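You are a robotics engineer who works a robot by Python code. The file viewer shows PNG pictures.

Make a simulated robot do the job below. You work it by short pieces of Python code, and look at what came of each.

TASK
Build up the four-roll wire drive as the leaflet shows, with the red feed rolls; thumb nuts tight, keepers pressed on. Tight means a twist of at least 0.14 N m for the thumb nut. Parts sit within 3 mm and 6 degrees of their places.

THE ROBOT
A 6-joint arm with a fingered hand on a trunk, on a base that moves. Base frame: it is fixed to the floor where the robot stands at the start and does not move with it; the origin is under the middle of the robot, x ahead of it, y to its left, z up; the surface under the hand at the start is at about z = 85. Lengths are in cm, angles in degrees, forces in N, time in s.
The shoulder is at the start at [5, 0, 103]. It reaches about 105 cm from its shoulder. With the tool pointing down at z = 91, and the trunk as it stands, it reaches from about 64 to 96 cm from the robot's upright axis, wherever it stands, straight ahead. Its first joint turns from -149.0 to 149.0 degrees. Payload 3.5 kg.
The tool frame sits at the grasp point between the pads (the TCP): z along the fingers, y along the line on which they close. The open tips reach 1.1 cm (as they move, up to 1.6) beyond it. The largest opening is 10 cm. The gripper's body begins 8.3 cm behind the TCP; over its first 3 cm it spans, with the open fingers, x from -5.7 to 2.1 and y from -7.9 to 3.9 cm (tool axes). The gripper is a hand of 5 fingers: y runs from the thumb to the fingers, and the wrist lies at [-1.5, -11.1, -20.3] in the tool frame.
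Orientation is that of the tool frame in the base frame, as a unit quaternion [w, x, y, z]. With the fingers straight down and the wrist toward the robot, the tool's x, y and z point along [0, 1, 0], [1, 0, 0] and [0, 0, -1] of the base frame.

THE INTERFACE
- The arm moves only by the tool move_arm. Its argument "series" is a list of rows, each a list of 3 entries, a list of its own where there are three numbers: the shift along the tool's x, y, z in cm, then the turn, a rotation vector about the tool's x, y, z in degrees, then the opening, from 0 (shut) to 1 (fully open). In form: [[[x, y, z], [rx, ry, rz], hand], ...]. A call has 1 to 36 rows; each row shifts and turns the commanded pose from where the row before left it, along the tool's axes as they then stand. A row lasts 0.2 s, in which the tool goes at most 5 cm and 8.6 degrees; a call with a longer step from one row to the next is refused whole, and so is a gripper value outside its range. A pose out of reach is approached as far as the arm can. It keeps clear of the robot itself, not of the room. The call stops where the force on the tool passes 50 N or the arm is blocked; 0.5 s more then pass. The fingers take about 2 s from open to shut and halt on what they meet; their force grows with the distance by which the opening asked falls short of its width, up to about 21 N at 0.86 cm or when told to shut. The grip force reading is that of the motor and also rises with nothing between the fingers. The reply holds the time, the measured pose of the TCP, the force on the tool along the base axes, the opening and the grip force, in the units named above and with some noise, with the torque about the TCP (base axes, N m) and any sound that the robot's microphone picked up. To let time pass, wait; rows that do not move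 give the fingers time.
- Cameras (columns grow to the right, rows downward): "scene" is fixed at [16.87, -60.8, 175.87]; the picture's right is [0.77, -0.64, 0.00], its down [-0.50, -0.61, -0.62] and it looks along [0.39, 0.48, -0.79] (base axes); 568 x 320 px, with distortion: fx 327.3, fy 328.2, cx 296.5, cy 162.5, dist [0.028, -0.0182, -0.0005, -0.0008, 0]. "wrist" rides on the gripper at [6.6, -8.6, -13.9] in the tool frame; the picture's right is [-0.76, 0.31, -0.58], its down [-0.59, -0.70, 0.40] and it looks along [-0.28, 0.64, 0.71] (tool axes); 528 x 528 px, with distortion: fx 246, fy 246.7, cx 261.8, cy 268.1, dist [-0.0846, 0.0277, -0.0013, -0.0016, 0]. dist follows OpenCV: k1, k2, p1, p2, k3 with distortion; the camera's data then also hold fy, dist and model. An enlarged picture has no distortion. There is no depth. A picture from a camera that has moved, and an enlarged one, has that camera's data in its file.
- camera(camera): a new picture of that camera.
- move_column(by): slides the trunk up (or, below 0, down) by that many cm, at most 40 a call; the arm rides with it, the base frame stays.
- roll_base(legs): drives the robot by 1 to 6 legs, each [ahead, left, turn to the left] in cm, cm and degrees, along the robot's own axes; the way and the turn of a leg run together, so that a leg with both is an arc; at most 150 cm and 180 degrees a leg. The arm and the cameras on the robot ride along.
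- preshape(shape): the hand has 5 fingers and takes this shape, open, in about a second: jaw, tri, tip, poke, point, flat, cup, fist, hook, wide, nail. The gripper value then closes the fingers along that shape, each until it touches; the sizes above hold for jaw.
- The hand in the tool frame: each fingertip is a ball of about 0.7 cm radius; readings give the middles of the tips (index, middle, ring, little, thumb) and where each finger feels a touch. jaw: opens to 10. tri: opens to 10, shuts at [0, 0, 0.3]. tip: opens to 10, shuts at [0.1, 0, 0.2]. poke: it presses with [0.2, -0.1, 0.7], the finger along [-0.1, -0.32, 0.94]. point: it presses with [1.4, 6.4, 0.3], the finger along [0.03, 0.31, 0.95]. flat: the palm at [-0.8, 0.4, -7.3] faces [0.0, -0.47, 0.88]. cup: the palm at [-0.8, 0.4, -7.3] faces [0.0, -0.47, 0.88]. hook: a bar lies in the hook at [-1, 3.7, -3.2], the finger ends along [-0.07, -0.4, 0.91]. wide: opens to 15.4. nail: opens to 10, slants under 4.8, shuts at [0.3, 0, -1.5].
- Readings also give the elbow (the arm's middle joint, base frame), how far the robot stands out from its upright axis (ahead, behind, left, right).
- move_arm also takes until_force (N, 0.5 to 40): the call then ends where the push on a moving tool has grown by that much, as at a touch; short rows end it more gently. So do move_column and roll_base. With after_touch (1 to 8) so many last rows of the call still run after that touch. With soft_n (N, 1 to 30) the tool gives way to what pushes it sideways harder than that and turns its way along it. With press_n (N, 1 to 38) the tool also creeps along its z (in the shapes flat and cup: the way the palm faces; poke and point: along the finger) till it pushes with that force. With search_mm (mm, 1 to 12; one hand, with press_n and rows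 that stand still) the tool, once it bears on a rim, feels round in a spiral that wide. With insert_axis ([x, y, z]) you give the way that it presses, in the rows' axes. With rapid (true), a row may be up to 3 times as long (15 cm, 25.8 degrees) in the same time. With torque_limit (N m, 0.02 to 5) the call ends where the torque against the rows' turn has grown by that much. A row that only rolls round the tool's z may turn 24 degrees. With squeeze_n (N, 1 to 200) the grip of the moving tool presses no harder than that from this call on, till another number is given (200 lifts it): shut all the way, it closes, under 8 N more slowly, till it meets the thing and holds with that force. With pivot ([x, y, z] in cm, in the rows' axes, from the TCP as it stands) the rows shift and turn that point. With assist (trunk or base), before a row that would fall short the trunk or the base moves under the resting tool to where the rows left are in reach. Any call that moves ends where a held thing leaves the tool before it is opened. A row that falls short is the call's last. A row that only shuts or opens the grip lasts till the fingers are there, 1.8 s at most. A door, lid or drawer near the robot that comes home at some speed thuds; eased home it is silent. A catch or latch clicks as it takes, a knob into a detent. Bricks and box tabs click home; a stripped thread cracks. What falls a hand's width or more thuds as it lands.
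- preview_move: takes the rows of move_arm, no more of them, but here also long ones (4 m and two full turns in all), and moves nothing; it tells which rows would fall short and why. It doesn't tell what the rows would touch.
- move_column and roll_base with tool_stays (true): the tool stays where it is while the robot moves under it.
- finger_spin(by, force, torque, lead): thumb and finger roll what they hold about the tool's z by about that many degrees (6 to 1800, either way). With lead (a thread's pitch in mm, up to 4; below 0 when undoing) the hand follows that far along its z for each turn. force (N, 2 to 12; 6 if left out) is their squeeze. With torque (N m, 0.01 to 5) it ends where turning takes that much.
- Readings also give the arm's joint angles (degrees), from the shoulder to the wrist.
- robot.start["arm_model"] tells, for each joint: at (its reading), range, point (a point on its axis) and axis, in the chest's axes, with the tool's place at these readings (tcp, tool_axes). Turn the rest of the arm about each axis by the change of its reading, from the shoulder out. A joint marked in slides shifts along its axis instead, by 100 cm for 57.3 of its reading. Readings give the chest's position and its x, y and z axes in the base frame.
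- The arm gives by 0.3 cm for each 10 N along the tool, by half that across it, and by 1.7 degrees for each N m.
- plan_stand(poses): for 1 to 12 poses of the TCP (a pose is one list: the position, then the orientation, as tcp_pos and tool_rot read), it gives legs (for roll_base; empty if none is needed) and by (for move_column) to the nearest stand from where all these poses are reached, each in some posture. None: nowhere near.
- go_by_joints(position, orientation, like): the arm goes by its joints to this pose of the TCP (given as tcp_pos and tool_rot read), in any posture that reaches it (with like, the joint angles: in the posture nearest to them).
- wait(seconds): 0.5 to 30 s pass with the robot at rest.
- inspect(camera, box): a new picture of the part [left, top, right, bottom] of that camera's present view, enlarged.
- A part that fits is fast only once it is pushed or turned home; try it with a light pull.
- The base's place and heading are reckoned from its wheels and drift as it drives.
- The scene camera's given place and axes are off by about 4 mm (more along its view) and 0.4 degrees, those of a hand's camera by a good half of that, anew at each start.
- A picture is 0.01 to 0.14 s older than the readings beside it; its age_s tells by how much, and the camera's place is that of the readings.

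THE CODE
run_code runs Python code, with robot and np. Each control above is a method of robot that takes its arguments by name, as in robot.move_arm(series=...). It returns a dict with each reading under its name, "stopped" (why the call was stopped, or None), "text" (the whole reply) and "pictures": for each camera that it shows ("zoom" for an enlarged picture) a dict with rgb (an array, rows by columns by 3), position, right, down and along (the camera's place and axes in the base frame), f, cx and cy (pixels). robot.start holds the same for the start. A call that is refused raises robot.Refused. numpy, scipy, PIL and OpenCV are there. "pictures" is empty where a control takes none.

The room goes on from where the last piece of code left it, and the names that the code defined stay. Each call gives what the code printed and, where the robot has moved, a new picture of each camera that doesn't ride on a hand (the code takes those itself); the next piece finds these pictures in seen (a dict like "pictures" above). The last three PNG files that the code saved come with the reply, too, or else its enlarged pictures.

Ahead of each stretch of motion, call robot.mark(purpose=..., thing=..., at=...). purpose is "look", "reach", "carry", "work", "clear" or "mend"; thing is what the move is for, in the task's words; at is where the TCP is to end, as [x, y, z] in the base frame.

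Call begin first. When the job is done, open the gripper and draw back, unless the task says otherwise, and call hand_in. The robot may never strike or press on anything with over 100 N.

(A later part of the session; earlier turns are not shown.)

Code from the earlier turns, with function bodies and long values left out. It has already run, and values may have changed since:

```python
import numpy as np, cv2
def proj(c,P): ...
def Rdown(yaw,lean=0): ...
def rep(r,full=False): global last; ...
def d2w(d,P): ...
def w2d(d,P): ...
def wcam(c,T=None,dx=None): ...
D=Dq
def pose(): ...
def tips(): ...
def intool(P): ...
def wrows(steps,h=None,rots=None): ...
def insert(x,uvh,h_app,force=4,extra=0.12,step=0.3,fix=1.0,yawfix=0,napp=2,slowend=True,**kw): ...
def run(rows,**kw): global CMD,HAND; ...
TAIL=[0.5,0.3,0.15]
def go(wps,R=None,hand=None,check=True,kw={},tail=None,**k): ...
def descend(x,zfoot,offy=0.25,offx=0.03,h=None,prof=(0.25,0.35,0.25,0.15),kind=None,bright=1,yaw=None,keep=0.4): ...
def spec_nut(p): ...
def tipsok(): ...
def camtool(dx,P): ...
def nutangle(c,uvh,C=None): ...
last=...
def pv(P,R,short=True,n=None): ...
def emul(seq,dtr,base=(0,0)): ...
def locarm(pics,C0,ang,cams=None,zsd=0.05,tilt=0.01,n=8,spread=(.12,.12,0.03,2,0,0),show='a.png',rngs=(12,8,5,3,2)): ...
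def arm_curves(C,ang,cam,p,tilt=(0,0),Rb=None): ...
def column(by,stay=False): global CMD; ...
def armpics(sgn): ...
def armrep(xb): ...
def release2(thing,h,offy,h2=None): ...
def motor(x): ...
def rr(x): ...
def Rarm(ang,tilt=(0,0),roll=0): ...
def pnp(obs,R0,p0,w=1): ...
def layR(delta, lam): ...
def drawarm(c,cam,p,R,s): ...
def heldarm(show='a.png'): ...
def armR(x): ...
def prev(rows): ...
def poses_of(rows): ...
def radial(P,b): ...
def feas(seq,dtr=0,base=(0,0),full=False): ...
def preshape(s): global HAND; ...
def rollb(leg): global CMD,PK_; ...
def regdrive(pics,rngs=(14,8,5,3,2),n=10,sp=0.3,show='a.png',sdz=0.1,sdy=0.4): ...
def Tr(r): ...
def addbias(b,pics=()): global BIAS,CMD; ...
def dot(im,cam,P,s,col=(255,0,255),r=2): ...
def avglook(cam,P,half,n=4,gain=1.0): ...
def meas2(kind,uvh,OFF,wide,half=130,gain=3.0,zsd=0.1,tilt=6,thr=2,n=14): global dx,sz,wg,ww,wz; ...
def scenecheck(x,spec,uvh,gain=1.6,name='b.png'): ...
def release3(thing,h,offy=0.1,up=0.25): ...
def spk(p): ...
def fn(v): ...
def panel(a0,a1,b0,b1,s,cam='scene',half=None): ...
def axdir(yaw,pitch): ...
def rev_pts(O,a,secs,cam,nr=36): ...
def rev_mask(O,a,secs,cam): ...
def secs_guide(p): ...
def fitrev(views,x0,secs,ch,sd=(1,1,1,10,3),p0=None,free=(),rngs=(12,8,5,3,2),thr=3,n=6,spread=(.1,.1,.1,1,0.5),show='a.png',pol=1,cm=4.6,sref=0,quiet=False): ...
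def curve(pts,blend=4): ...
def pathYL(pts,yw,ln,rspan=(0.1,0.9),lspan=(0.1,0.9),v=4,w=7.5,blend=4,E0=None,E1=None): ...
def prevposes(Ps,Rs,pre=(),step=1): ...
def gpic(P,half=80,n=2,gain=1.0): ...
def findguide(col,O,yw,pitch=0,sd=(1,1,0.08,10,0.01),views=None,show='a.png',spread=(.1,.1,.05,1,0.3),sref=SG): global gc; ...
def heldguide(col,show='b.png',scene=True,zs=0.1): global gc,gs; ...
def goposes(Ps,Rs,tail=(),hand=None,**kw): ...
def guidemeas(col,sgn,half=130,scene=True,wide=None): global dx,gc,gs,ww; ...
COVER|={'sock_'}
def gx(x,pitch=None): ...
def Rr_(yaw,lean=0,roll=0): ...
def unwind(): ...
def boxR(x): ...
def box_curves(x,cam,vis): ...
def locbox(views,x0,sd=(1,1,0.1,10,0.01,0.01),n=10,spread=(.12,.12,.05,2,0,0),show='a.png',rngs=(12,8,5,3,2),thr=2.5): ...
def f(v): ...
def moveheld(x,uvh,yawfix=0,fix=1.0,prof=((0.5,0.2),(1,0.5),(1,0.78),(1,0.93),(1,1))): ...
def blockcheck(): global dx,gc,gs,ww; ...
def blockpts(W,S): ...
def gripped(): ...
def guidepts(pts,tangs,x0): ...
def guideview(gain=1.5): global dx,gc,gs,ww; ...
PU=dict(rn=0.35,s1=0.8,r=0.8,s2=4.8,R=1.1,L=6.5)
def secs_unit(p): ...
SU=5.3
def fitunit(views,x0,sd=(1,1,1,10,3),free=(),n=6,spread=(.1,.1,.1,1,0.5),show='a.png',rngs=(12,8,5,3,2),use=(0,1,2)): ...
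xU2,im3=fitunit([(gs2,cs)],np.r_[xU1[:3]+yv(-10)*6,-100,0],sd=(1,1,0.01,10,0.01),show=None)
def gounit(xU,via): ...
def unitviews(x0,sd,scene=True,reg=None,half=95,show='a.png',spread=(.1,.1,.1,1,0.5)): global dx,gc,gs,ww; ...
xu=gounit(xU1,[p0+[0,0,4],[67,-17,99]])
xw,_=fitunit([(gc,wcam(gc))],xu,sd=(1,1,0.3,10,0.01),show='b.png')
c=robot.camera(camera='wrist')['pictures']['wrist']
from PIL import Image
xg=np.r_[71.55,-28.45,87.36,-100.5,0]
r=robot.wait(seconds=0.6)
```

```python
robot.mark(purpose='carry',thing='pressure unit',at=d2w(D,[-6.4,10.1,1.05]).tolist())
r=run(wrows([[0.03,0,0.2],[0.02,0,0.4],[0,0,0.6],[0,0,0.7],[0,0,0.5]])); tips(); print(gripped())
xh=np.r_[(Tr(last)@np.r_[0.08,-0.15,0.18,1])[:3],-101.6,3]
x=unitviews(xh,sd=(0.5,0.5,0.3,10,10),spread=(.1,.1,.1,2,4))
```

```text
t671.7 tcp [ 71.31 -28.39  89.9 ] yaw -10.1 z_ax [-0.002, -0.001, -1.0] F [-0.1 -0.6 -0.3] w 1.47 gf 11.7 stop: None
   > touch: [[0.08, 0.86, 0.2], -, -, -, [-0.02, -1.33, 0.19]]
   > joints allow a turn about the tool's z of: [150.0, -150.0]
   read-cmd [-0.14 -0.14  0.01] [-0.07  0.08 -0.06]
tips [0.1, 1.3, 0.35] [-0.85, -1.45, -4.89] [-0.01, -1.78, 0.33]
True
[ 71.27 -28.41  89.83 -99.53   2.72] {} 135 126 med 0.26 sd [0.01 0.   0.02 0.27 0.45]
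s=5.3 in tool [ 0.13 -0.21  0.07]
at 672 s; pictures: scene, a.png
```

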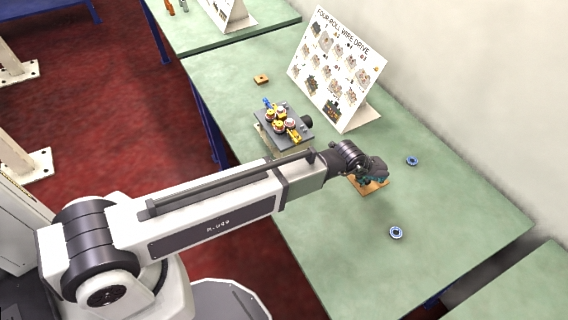

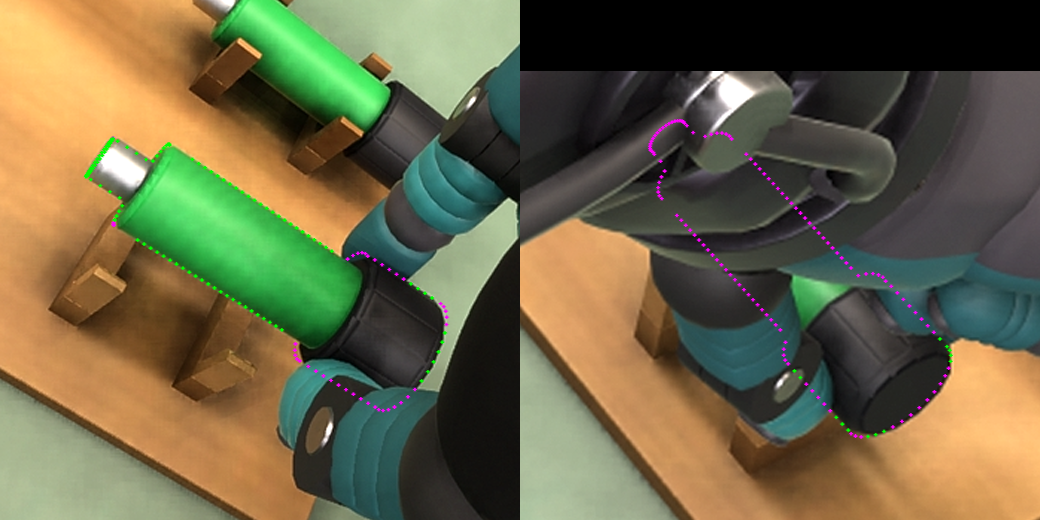

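```python
pin=intool(x); Rt=Tr(last)[:3,:3]; ain=Rt.T@axdir(x[3],x[4]); print(pin,ain)
R1=Rdown(80)
tg=d2w(D,[-6.4,10.4,2.9])-R1@pin
P0=pose()[0]
wps=[P0+[0.3,1.0,5.5],np.array([72,-17,100.3]),np.array([73.2,2,100.3]),tg+[0.3,-0.5,3.2],tg+[0,0,1.5],tg]
robot.mark(purpose='carry',thing='pressure unit',at=d2w(D,[-6.4,10.1,0.95]).tolist())
go(wps,R1,blend=4,rspan=(0.12,0.8),tail=TAIL); tips(); print(gripped())
def heldx():
    T=Tr(last); a=T[:3,:3]@ain
    return np.r_[(T@np.r_[pin,1])[:3],np.degrees(np.arctan2(a[1],a[0])),np.degrees(np.arcsin(a[2]))]
x=unitviews(heldx(),sd=(0.4,0.4,0.3,5,5),spread=(.1,.1,.1,2,3)); print(w2d(D,x[:3]))
c=robot.camera(camera='wrist')['pictures']['wrist']; Image.fromarray(c['rgb']).resize((1056,1056)).save('b.png')
```

```text
[ 0.13 -0.21  0.07] [-1.    0.01 -0.05]
t677.0 tcp [72.77 10.23 96.92] yaw 79.9 z_ax [0.004, -0.0, -1.0] F [-0.5  0.  -0.2] w 1.43 gf 12.0 stop: None
   > touch: [[0.11, 0.86, 0.23], -, -, -, [0.05, -1.33, 0.14]]
   > joints allow a turn about the tool's z of: [190.0, -60.0]
   read-cmd [ 0.15  0.01 -0.07] [-0.02 -0.23 -0.1 ]
tips [0.1, 1.3, 0.35] [-0.85, -1.45, -4.89] [-0.01, -1.78, 0.33]
True
[ 72.78   9.81  96.92 -11.73   7.68] {} 106 103 med 0.36 sd [0.01 0.01 0.02 0.3  0.48]
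s=5.3 in tool [ 0.09 -0.25 -0.  ]
[-6.4  10.59  2.91]
at 677 s; pictures: scene, a.png, b.png
```

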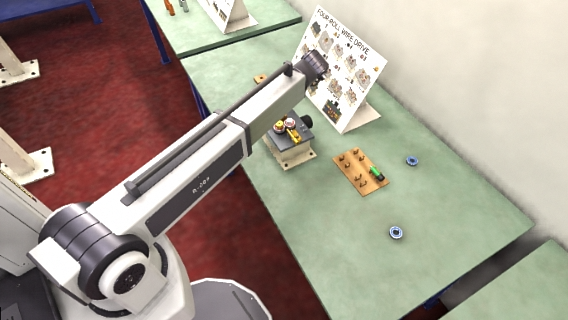

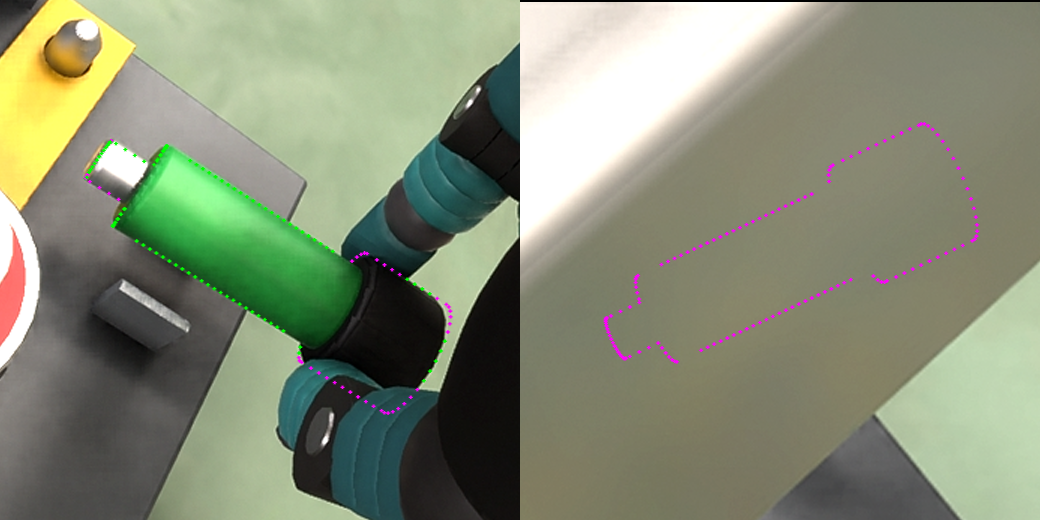

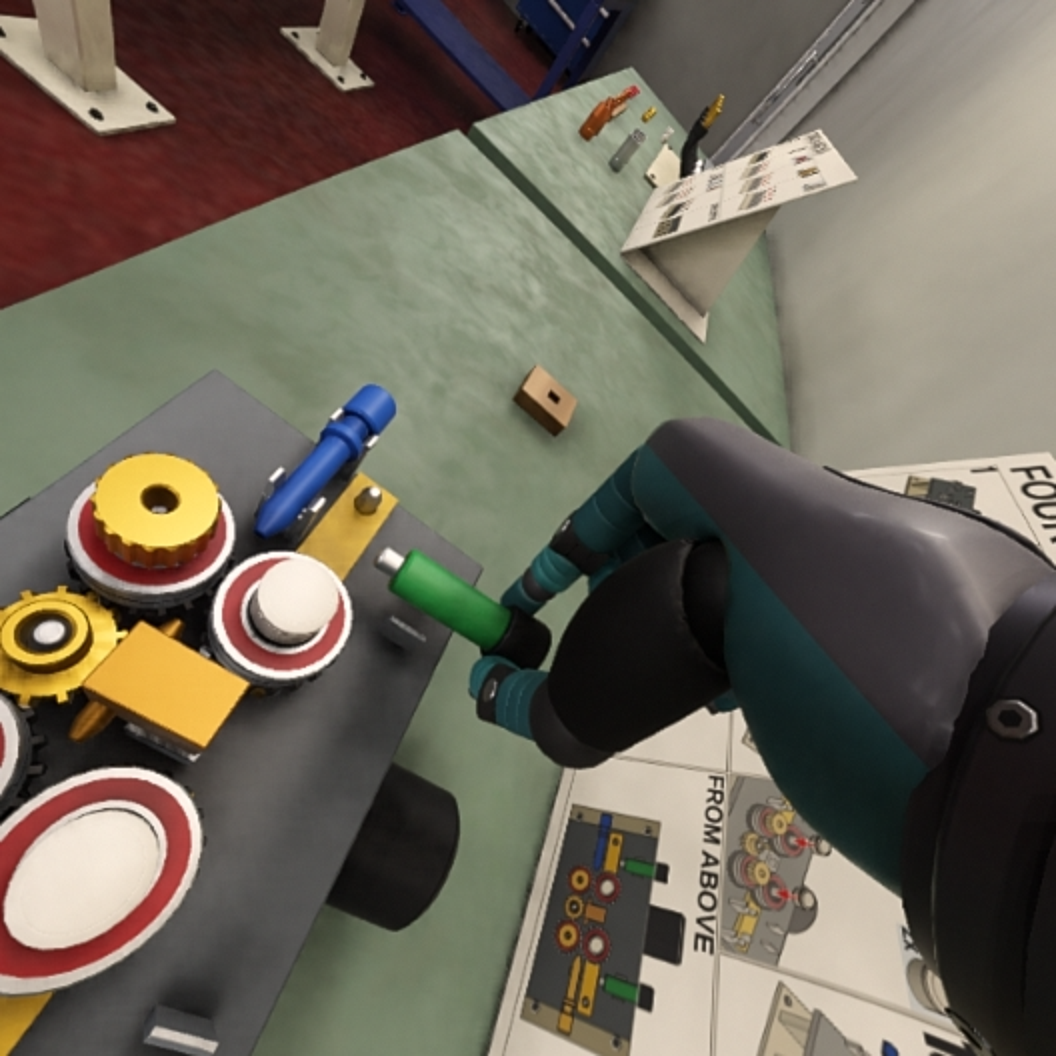

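```python
print(COVER)
xp=heldx(); a=axdir(xp[3],xp[4])
g=avglook('wrist',xp[:3]-a*2.3,95,4,1.8)
im=Image.fromarray(g['rgb']).resize((1000,1000),Image.LANCZOS); from PIL import ImageDraw
dr=ImageDraw.Draw(im); sc=1000/g['rgb'].shape[1]
P,T,K=rev_pts(xp[:3]-a*SU,a,secs_unit(PU),wcam(g))
for p in proj(wcam(g),P): dr.ellipse([(p[0]+.5)*sc-1.5,(p[1]+.5)*sc-1.5,(p[0]+.5)*sc+1.5,(p[1]+.5)*sc+1.5],fill=(255,0,0))
im.save('a.png')
z=robot.inspect(camera='wrist',box=[240,385,390,528])['pictures']['zoom']; Image.fromarray(z['rgb']).resize((1000,1000),Image.LANCZOS).save('b.png')
```

```text
{'armR', 'gearR', 'pinion', 'guideL', 'sock', 'nutL', 'sock_', 'nutR', 'guideR', 'gearL', 'armL'}
at 677 s; pictures: a.png, b.png
```

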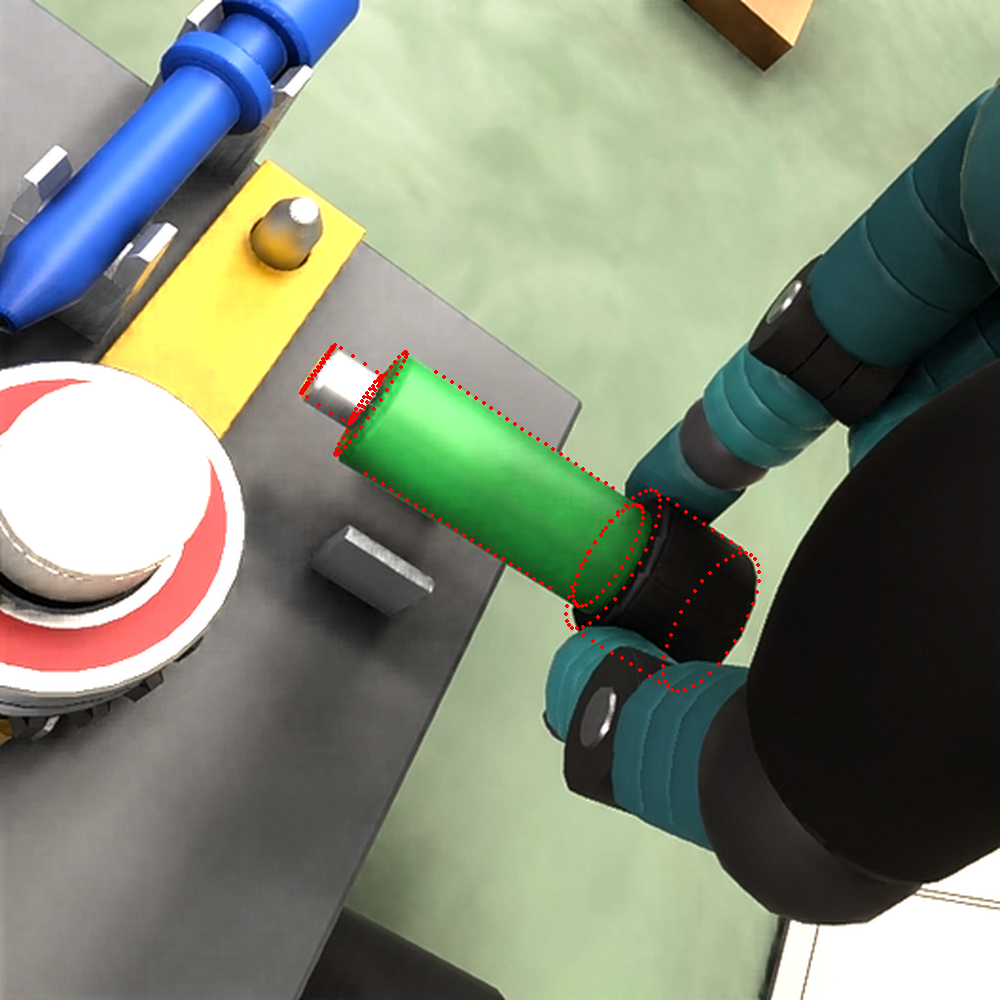

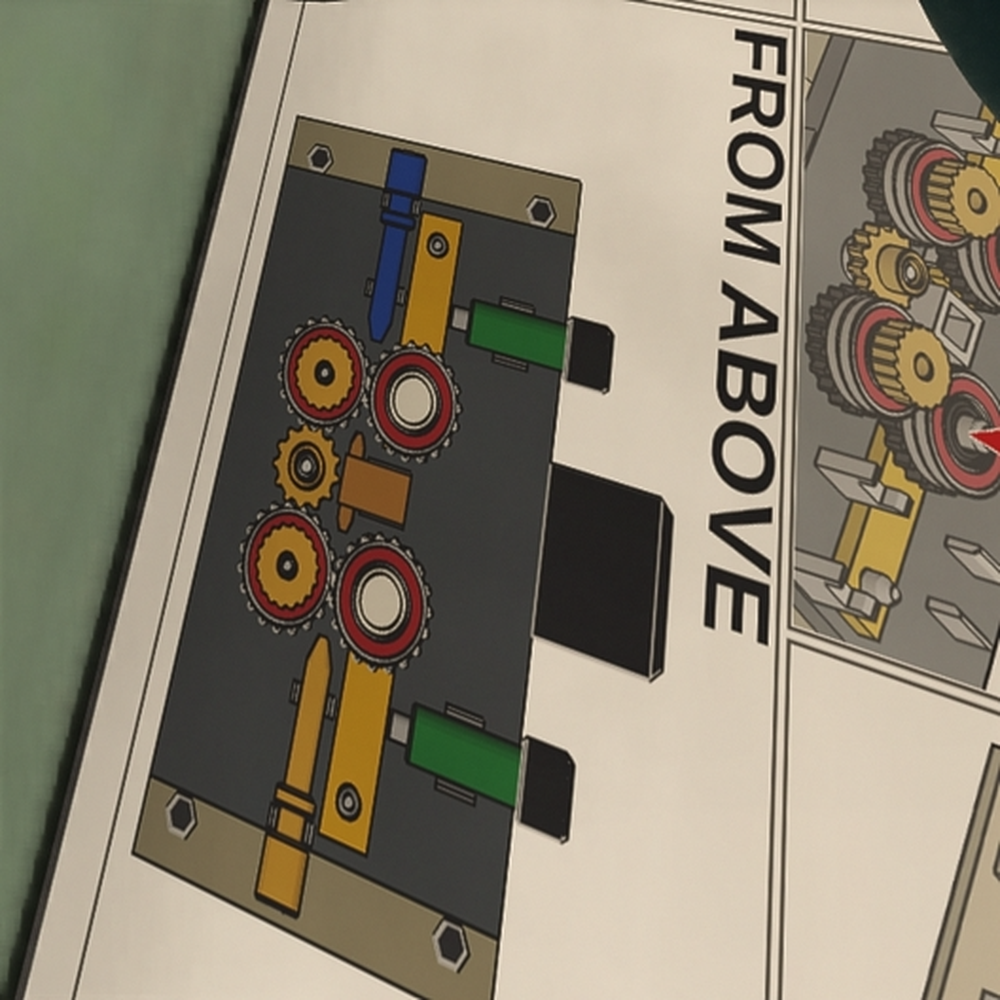

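```python
x=unitviews(heldx()+[0,0,0,0,4],sd=(0.15,0.15,0.15,5,5),spread=(.1,.1,.1,2,3),scene=False,reg=[-6.4,6,0.8]); print(w2d(D,x[:3]))
```

```text
reg [-0.1  -0.1   0.05  0.02 -0.03  0.01] 35 35 med 0.42
[ 72.68   9.94  96.8  -10.45   5.44] {} 108 105 med 0.39 sd [0.01 0.02 0.03 0.44 0.7 ]
s=5.3 in tool [ 0.21 -0.13  0.12]
[-6.51 10.47  2.79]
at 677 s; pictures: c.png, a.png
```

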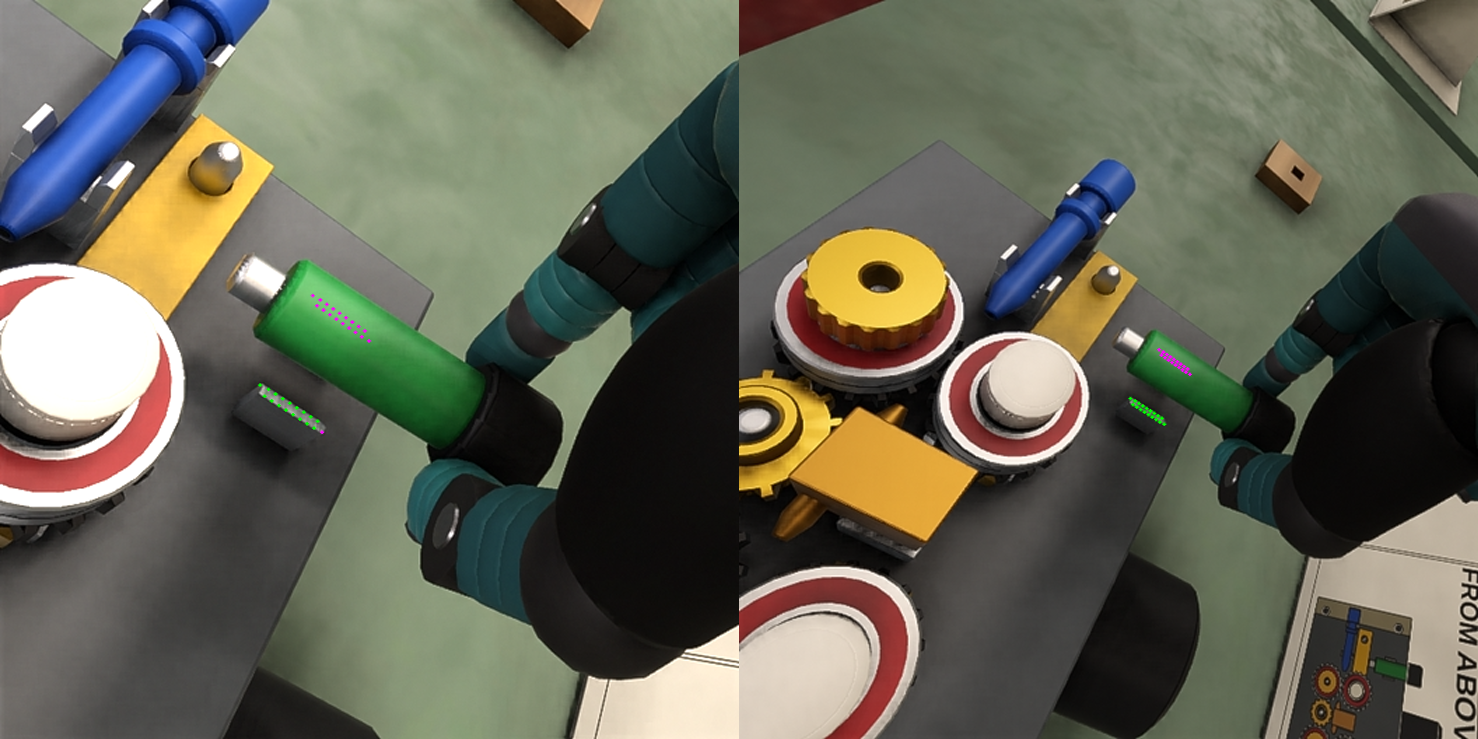

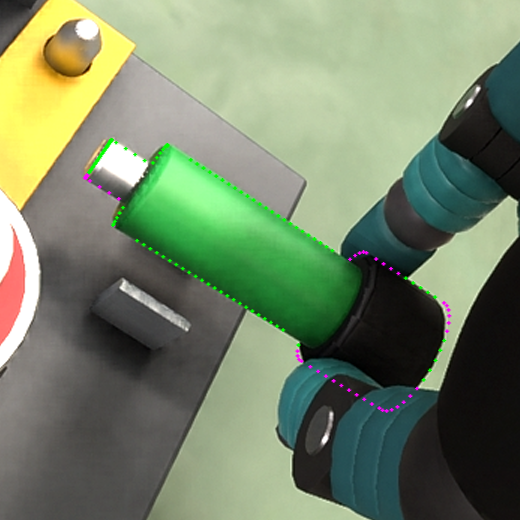

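```python
xq=np.r_[d2w(D,[-6.47,10.5,2.83]),-10.7,5.2]
pin=intool(xq); ain=Tr(last)[:3,:3].T@axdir(xq[3],xq[4])
robot.mark(purpose='carry',thing='pressure unit',at=d2w(D,[-6.4,10.15,0.9]).tolist())
r=insert(gx(xq),[-6.4,10.28,0.8],2.55,force=2.5,yawfix=0.7,extra=0.05)
x=unitviews(heldx(),sd=(0.15,0.15,0.15,5,5),spread=(.1,.1,.1,2,3),scene=False,reg=[-6.4,6,0.8]); print(w2d(D,x[:3]), w2d(D,x[:3]-axdir(x[3],x[4])*5.3))
```

```text
t679.3 tcp [72.44 10.18 94.88] yaw 80.7 z_ax [-0.087, 0.015, -0.996] F [ 0.1 -0.1 -0.7] w 1.43 gf 11.8 stop: None
   > touch: [[0.17, 0.85, 0.19], -, -, -, [0.12, -1.3, 0.19]]
   > joints allow a turn about the tool's z of: [180.0, -50.0]
   read-cmd [ 0.01 -0.01 -0.  ] [-0.02 -0.12  0.03]
tips [0.1, 1.3, 0.35] [-0.85, -1.45, -4.89] [0.15, -1.81, 0.34]
foot now about h=0.79 (seat 0.80)
reg [ 0.01 -0.09  0.03  0.01 -0.01 -0.01] 72 72 med 0.25
[ 72.44   9.92  94.79 -11.13  -1.48] {} 95 94 med 0.35 sd [0.01 0.02 0.03 0.42 0.63]
s=5.3 in tool [ 0.12 -0.09  0.1 ]
[-6.45 10.23  0.78] [-6.55  4.93  0.91]
at 679 s; pictures: scene, c.png, a.png
```

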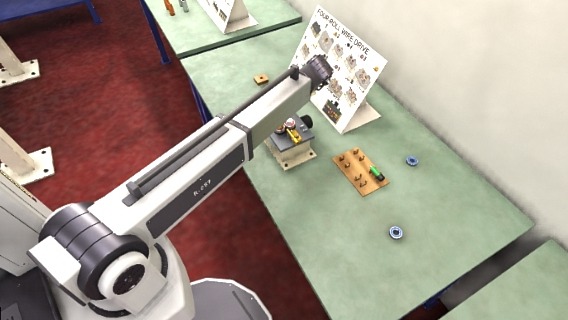

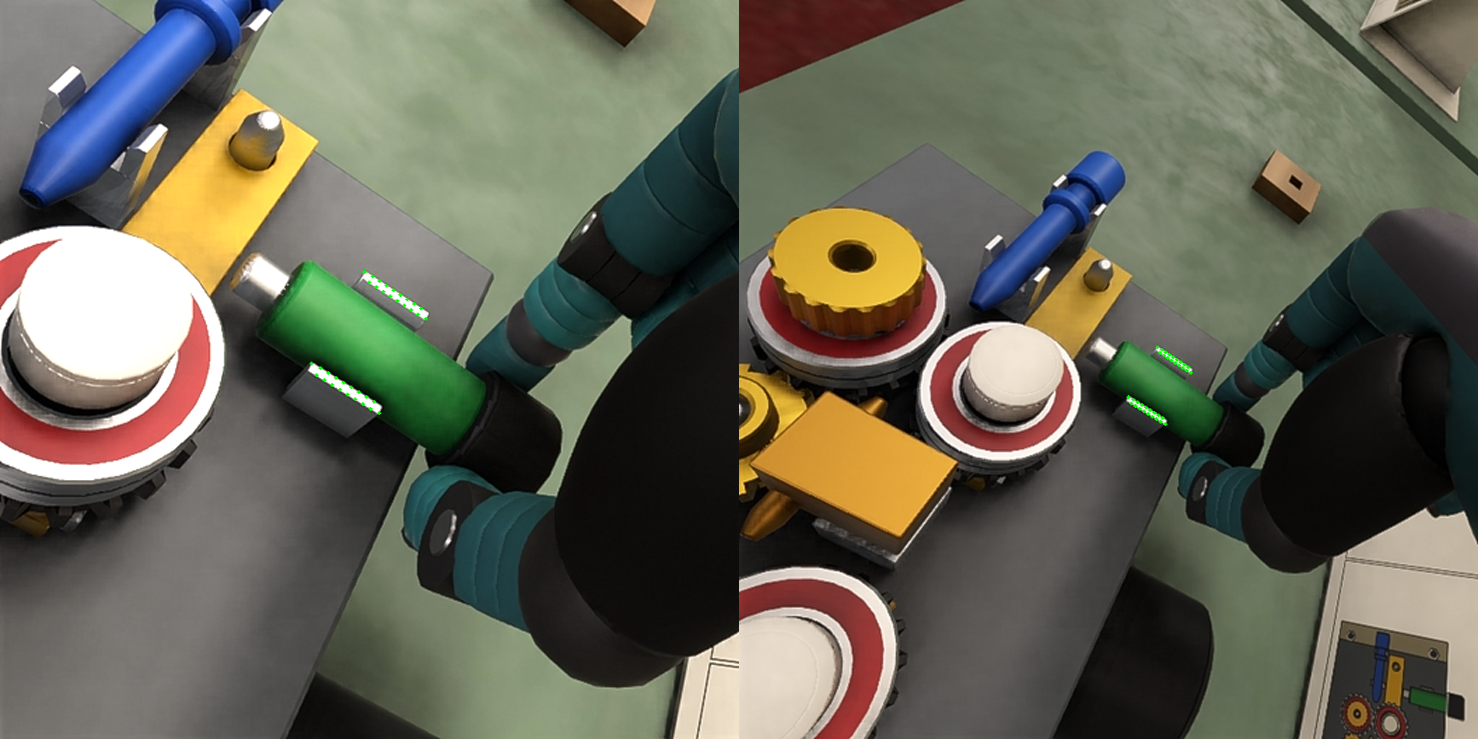

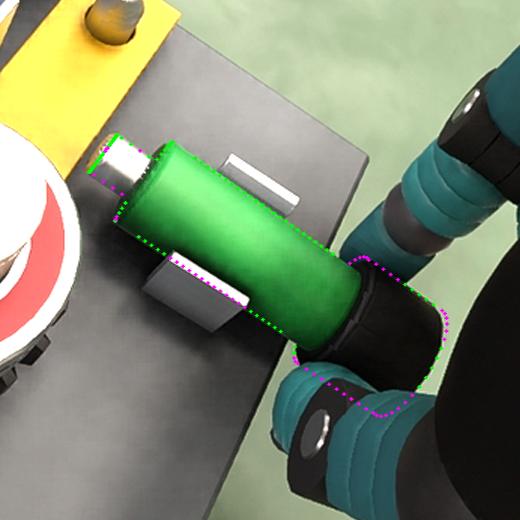

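```python
vdir=d2w(D,[0,1,0])-d2w(D,[0,0,0]); udir=d2w(D,[1,0,0])-d2w(D,[0,0,0])
r=run(wrows([-vdir*0.09+udir*0.03+[0,0,-0.03],-vdir*0.08+udir*0.02+[0,0,-0.04]]),until_force=2); tips()
x=unitviews(heldx(),sd=(0.15,0.15,0.15,5,5),spread=(.1,.1,.1,2,3),scene=False,reg=[-6.4,6,0.8]); print(w2d(D,x[:3]), w2d(D,x[:3]-axdir(x[3],x[4])*5.3))
g=avglook('wrist',d2w(D,[-6.4,7.5,0.8]),62,4,1.6); Image.fromarray(g['rgb']).resize((1000,1000),Image.LANCZOS).save('b.png')
```

```text
t679.9 tcp [72.43 10.24 94.89] yaw 80.7 z_ax [-0.087, 0.013, -0.996] F [0.7 0.6 1.3] w 1.41 gf 11.6 stop: None
   > touch: [[0.04, 0.92, 0.26], -, -, -, [0.06, -1.34, 0.15]]
   > joints allow a turn about the tool's z of: [180.0, -50.0]
   read-cmd [0.17 0.07 0.08] [-0.14 -0.1   0.03]
tips [0.1, 1.3, 0.35] [-0.85, -1.45, -4.89] [0.15, -1.81, 0.34]
reg [-0.07 -0.1  -0.03  0.02 -0.03  0.  ] 72 72 med 0.23
[72.33  9.96 94.77 -9.1  -4.25] {} 95 92 med 0.31 sd [0.01 0.01 0.02 0.37 0.61]
s=5.3 in tool [ 0.21 -0.12  0.13]
[-6.47 10.12  0.76] [-6.38  4.84  1.15]
at 680 s; pictures: scene, c.png, a.png, b.png
```

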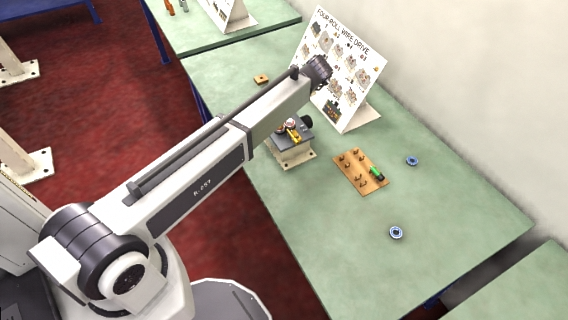

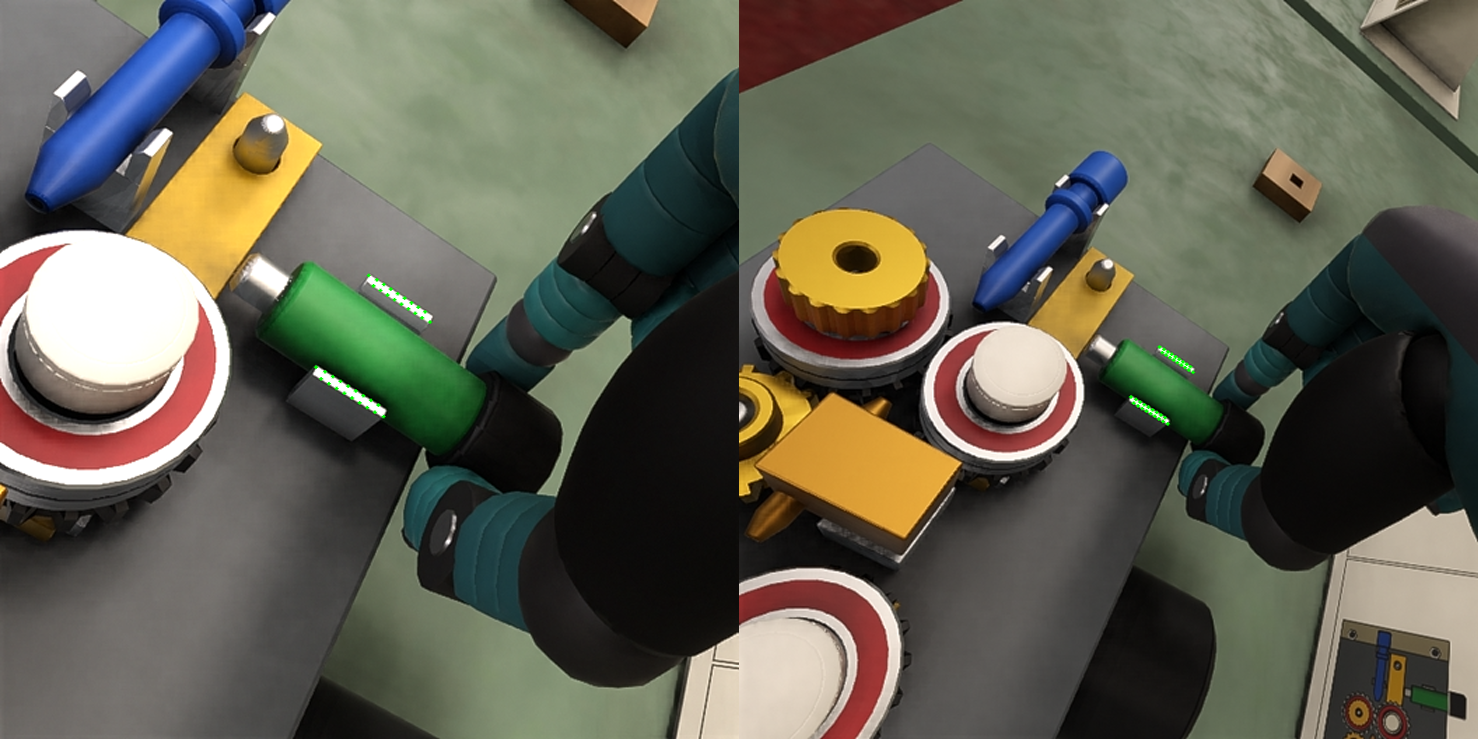

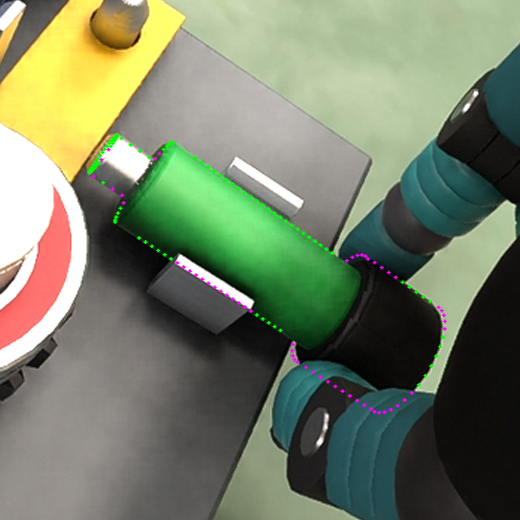

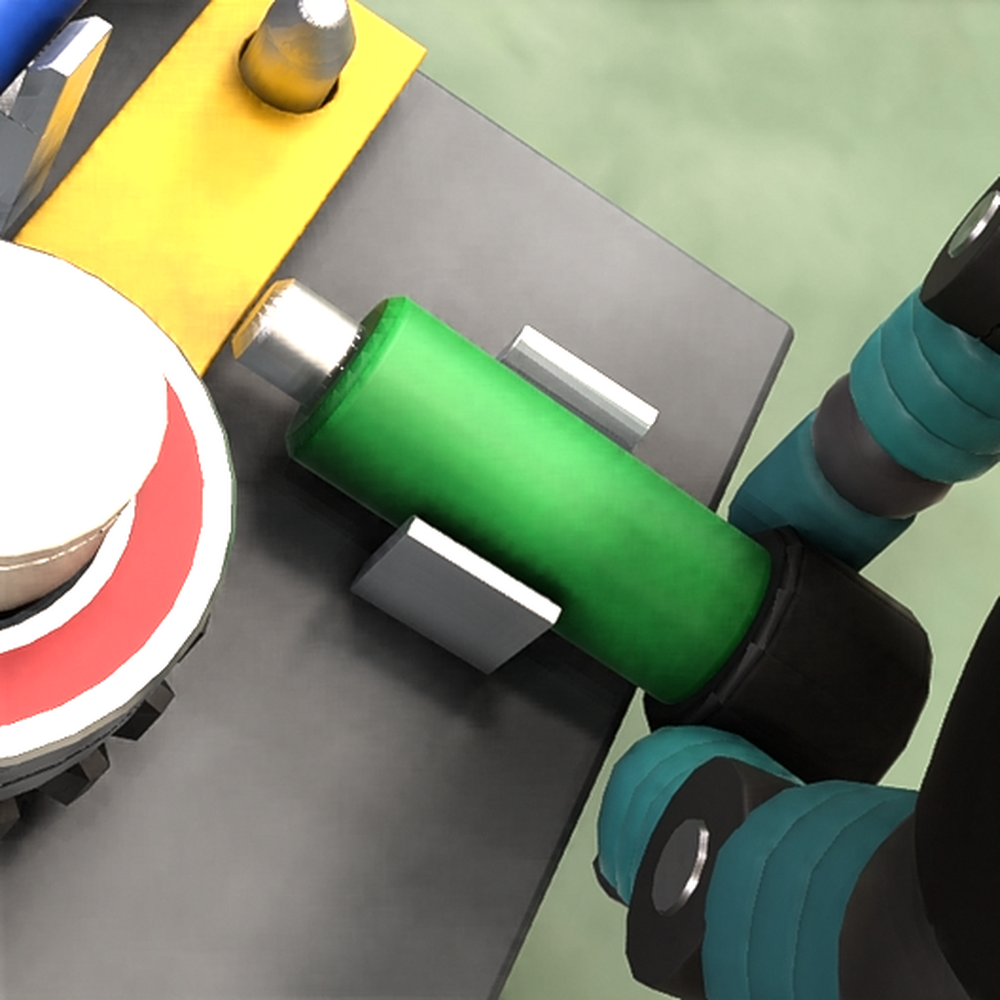

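```python
xl=heldx()
robot.mark(purpose='clear',thing='pressure unit',at=(pose()[0]+[0,0,5]).tolist())
r=run([[[0,0,0],[0,0,0],0.33]]+wrows([[0,0,0.3]+vdir*0.08,[0,0,0.9]+vdir*0.1,[0,0,1.3]+vdir*0.1],h=0.35)); tips()
x=unitviews(np.r_[d2w(D,[-6.4,10.1,0.8]),-10,0],sd=(0.3,0.3,0.05,5,0.5),spread=(.1,.1,.05,2,0.3),scene=False,reg=[-6.4,6,0.8]); print(w2d(D,x[:3]), w2d(D,x[:3]-axdir(x[3],x[4])*5.3))
g=avglook('wrist',d2w(D,[-6.4,7.5,0.8]),62,4,1.6); Image.fromarray(g['rgb']).resize((1000,1000),Image.LANCZOS).save('b.png')
```

```text
t682.3 tcp [72.56 10.03 97.33] yaw 80.7 z_ax [-0.087, 0.013, -0.996] F [ 0.  -0.1  1.1] w 3.22 gf 0.1 stop: None
   > joints allow a turn about the tool's z of: [180.0, -50.0]
   read-cmd [ 0.03 -0.09  0.02] [-0.14 -0.1   0.03]
tips [-0.03, 2.5, 0.35] [-0.9, -1.27, -3.2] [-0.04, -2.6, 0.24]
reg [-0.06 -0.07  0.04  0.02 -0.03  0.  ] 72 72 med 0.27
[72.26  9.96 94.92 -9.1  -0.68] {} 107 107 med 0.28 sd [0.01 0.01 0.02 0.24 0.4 ]
s=5.3 in tool [0.24 0.05 2.44]
[-6.46 10.05  0.9 ] [-6.37  4.76  0.96]
at 682 s; pictures: scene, c.png, a.png, b.png
```

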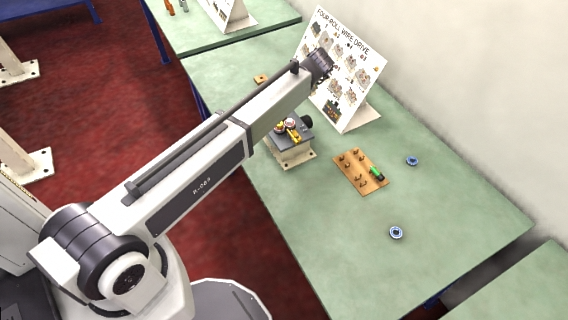

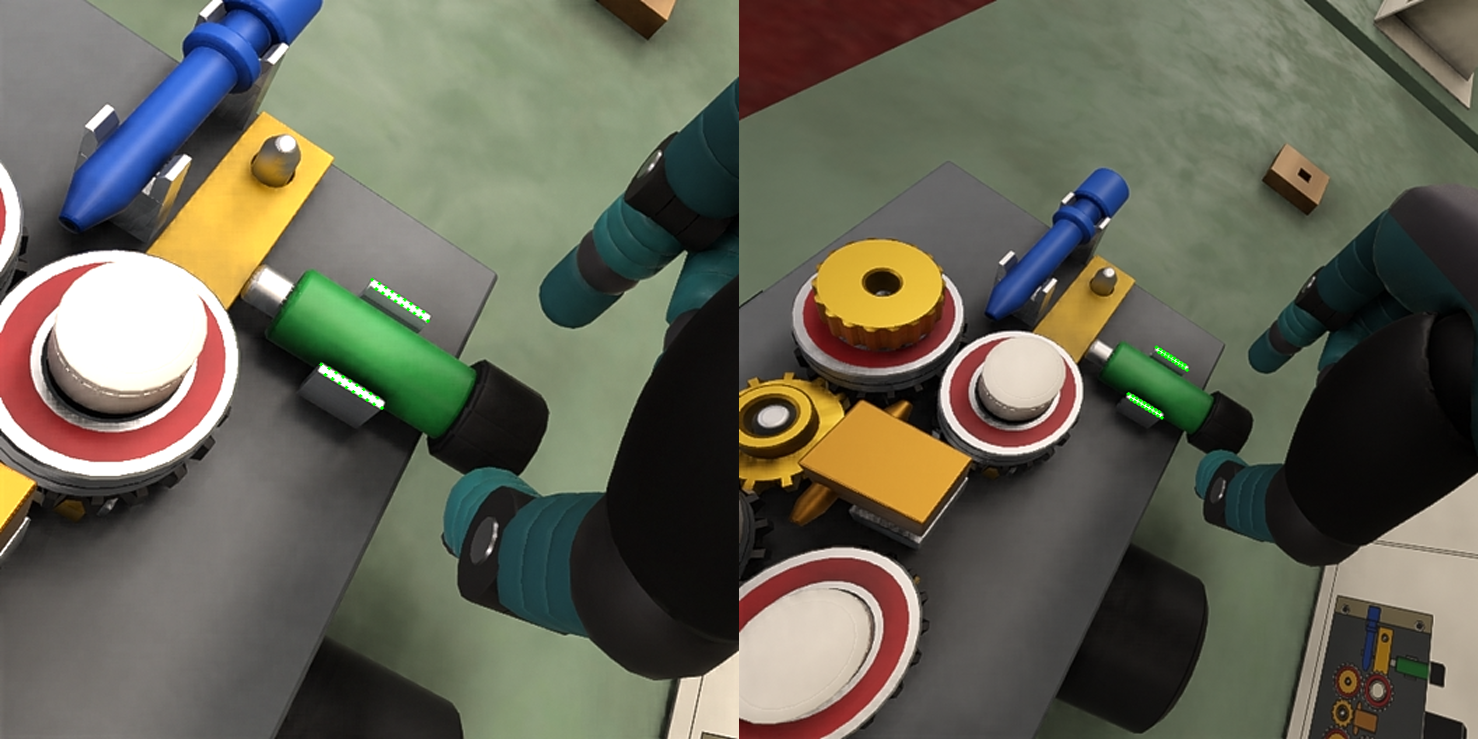

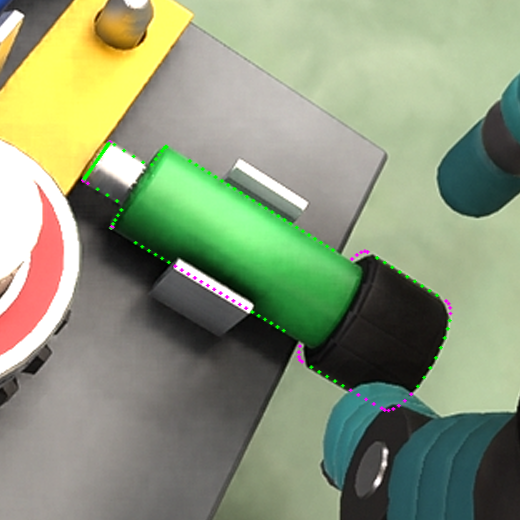

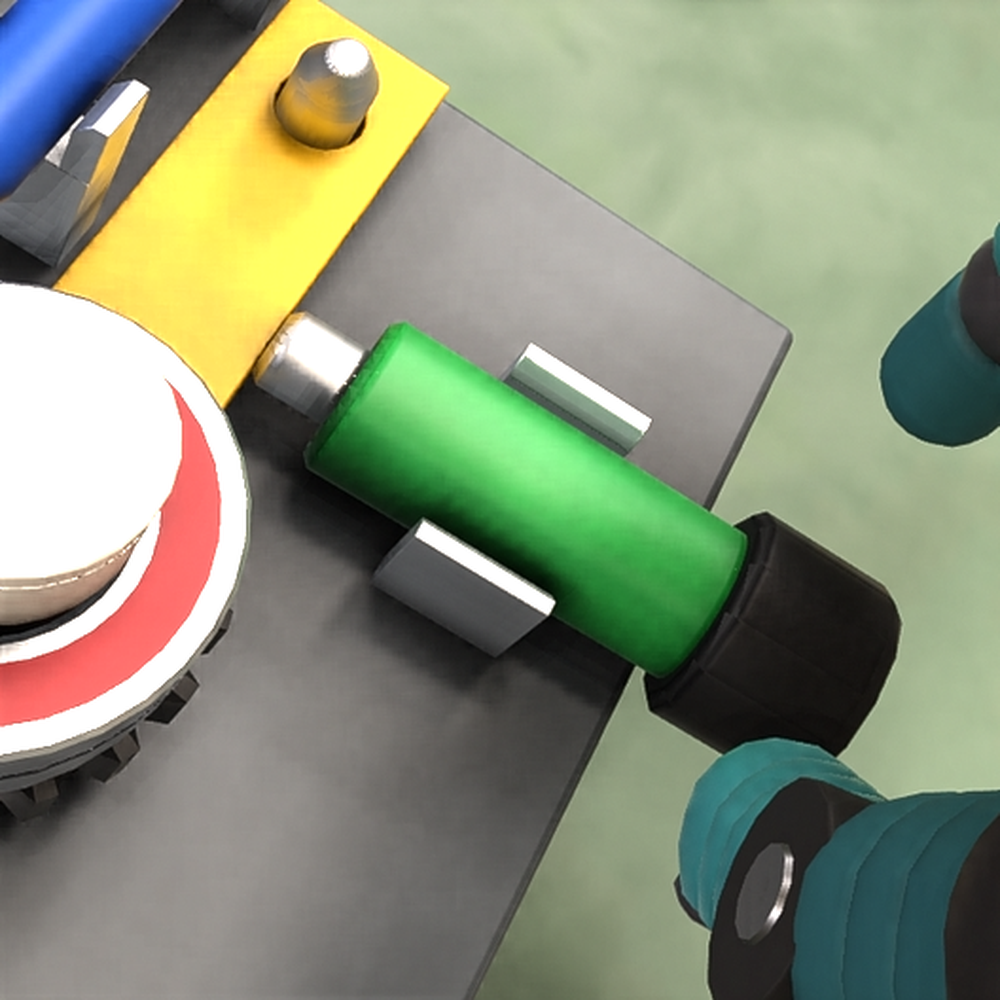

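```python
P0=pose()[0]
xU2[2]=87.27
xu2=gounit(xU2,[P0+[0.3,-0.5,3.0],np.array([74.5,-3,100.3]),np.array([76.5,-18,100.0])])
```

```text
t687.4 tcp [ 77.4  -29.3   90.16] yaw -10.1 z_ax [0.002, 0.001, -1.0] F [-1.  -0.5 -0.3] w 3.36 gf 0.1 stop: None
   > joints allow a turn about the tool's z of: [130.0, -120.0]
   read-cmd [-0.   -0.15  0.09] [ 0.07 -0.09 -0.14]
tips [0.02, 2.48, 0.38] [-0.9, -1.27, -3.2] [-0.04, -2.6, 0.24]
[  77.39  -29.53   87.44 -100.62   -0.  ] {} 183 183 med 0.35 sd [0.01 0.   0.01 0.07 0.01]
s=5.3 in tool [-0.07 -0.15  2.72]
at 687 s; pictures: scene, a.png
```

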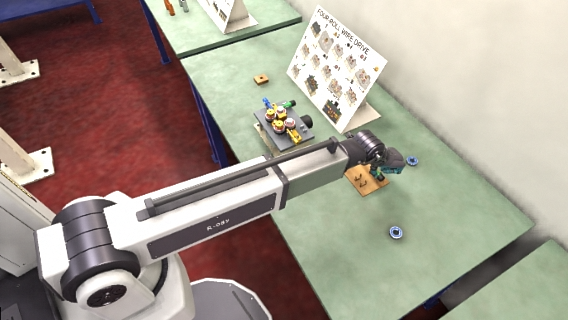

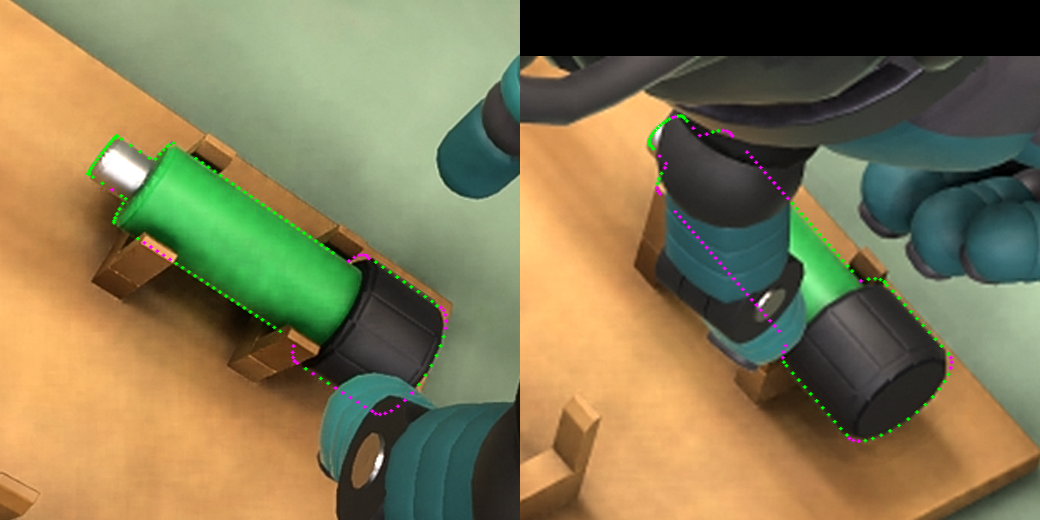

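```python
robot.mark(purpose='reach',thing='pressure unit',at=(xu2[:3]+[0,0,0.25]).tolist())
descend(xu2,0.28,offy=-0.12,offx=0.03)
x=unitviews(xu2,sd=(1,1,0.2,10,0.01))
```

```text
t688.4 tcp [ 77.42 -29.38  87.64] yaw -10.1 z_ax [0.002, 0.001, -1.0] F [-0.7  0.4  1. ] w 3.36 gf 0.1 stop: None
   > joints allow a turn about the tool's z of: [130.0, -120.0]
   read-cmd [ 0.06 -0.05 -0.  ] [ 0.07 -0.09 -0.13]
part in tool [ 0.01 -0.18  0.2 ]
[  77.52  -29.47   87.26 -100.31   -0.  ] {} 141 140 med 0.30 sd [0.01 0.   0.01 0.08 0.01]
s=5.3 in tool [ 0.1  -0.05  0.38]
at 688 s; pictures: scene, a.png
```

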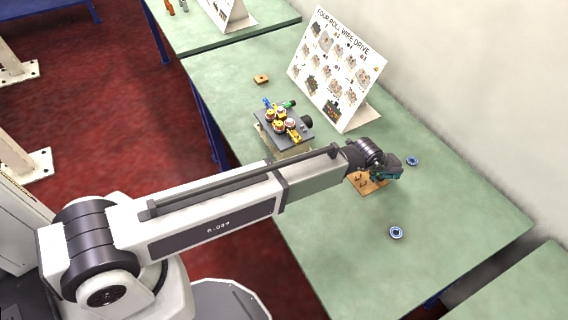

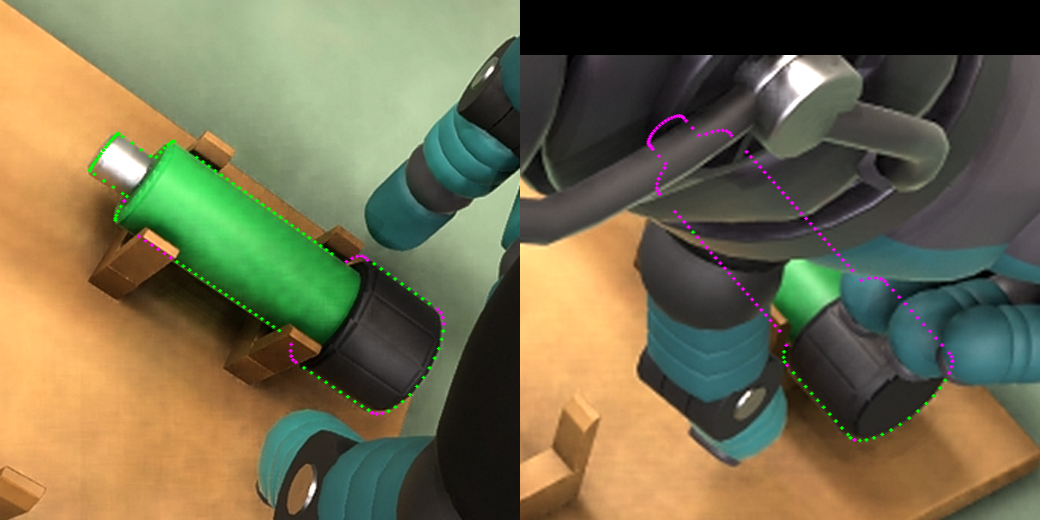

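```python
r=run([[[0.0,0.04,0.08],[0,0,0],0.3],[[0,0,0],[0,0,0],0.0]],squeeze_n=12); tips()
r=robot.wait(seconds=0.5); rep(r); tips(); ok=gripped(); print(ok)
if ok and np.linalg.norm(np.array(last['force'])[:2])<4 and 1.2<last['gripper_width']<1.9:
    robot.mark(purpose='carry',thing='pressure unit',at=d2w(D,[6.4,10.15,0.9]).tolist())
    r=run(wrows([[0.02,0,0.2],[0.01,0,0.4],[0,0,0.6],[0,0,0.7],[0,0,0.5]])); tips(); print(gripped())
    xh=np.r_[(Tr(last)@np.r_[0.1,-0.18,0.12,1])[:3],-100.3,3]
    x=unitviews(xh,sd=(0.5,0.5,0.3,10,10),spread=(.1,.1,.1,2,4))
```

```text
t690.1 tcp [ 77.44 -29.48  87.51] yaw -10.1 z_ax [0.002, 0.001, -1.0] F [-1.1  0.4 -0.2] w 2.34 gf 12.1 stop: None
   > touch: [[0.09, 0.97, 0.36], -, -, -, [0.12, -1.22, 0.26]]
   > joints allow a turn about the tool's z of: [130.0, -120.0]
   read-cmd [ 0.04 -0.13 -0.05] [ 0.07 -0.08 -0.12]
tips [0.11, 1.5, 0.29] [-0.87, -1.55, -3.9] [0.0, -1.73, 0.1]
t690.6 tcp [ 77.44 -29.48  87.51] yaw -10.1 z_ax [0.002, 0.001, -1.0] F [-2.2  0.5  0.4] w 2.32 gf 12.1 stop: None
   > mean force: [-1.56, -0.14, -0.24]
   > touch: [[0.15, 0.98, 0.36], -, -, -, [0.08, -1.15, 0.19]]
tips [0.11, 1.5, 0.29] [-0.72, -1.56, -4.5] [0.0, -1.73, 0.1]
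True
at 691 s; pictures: scene
```

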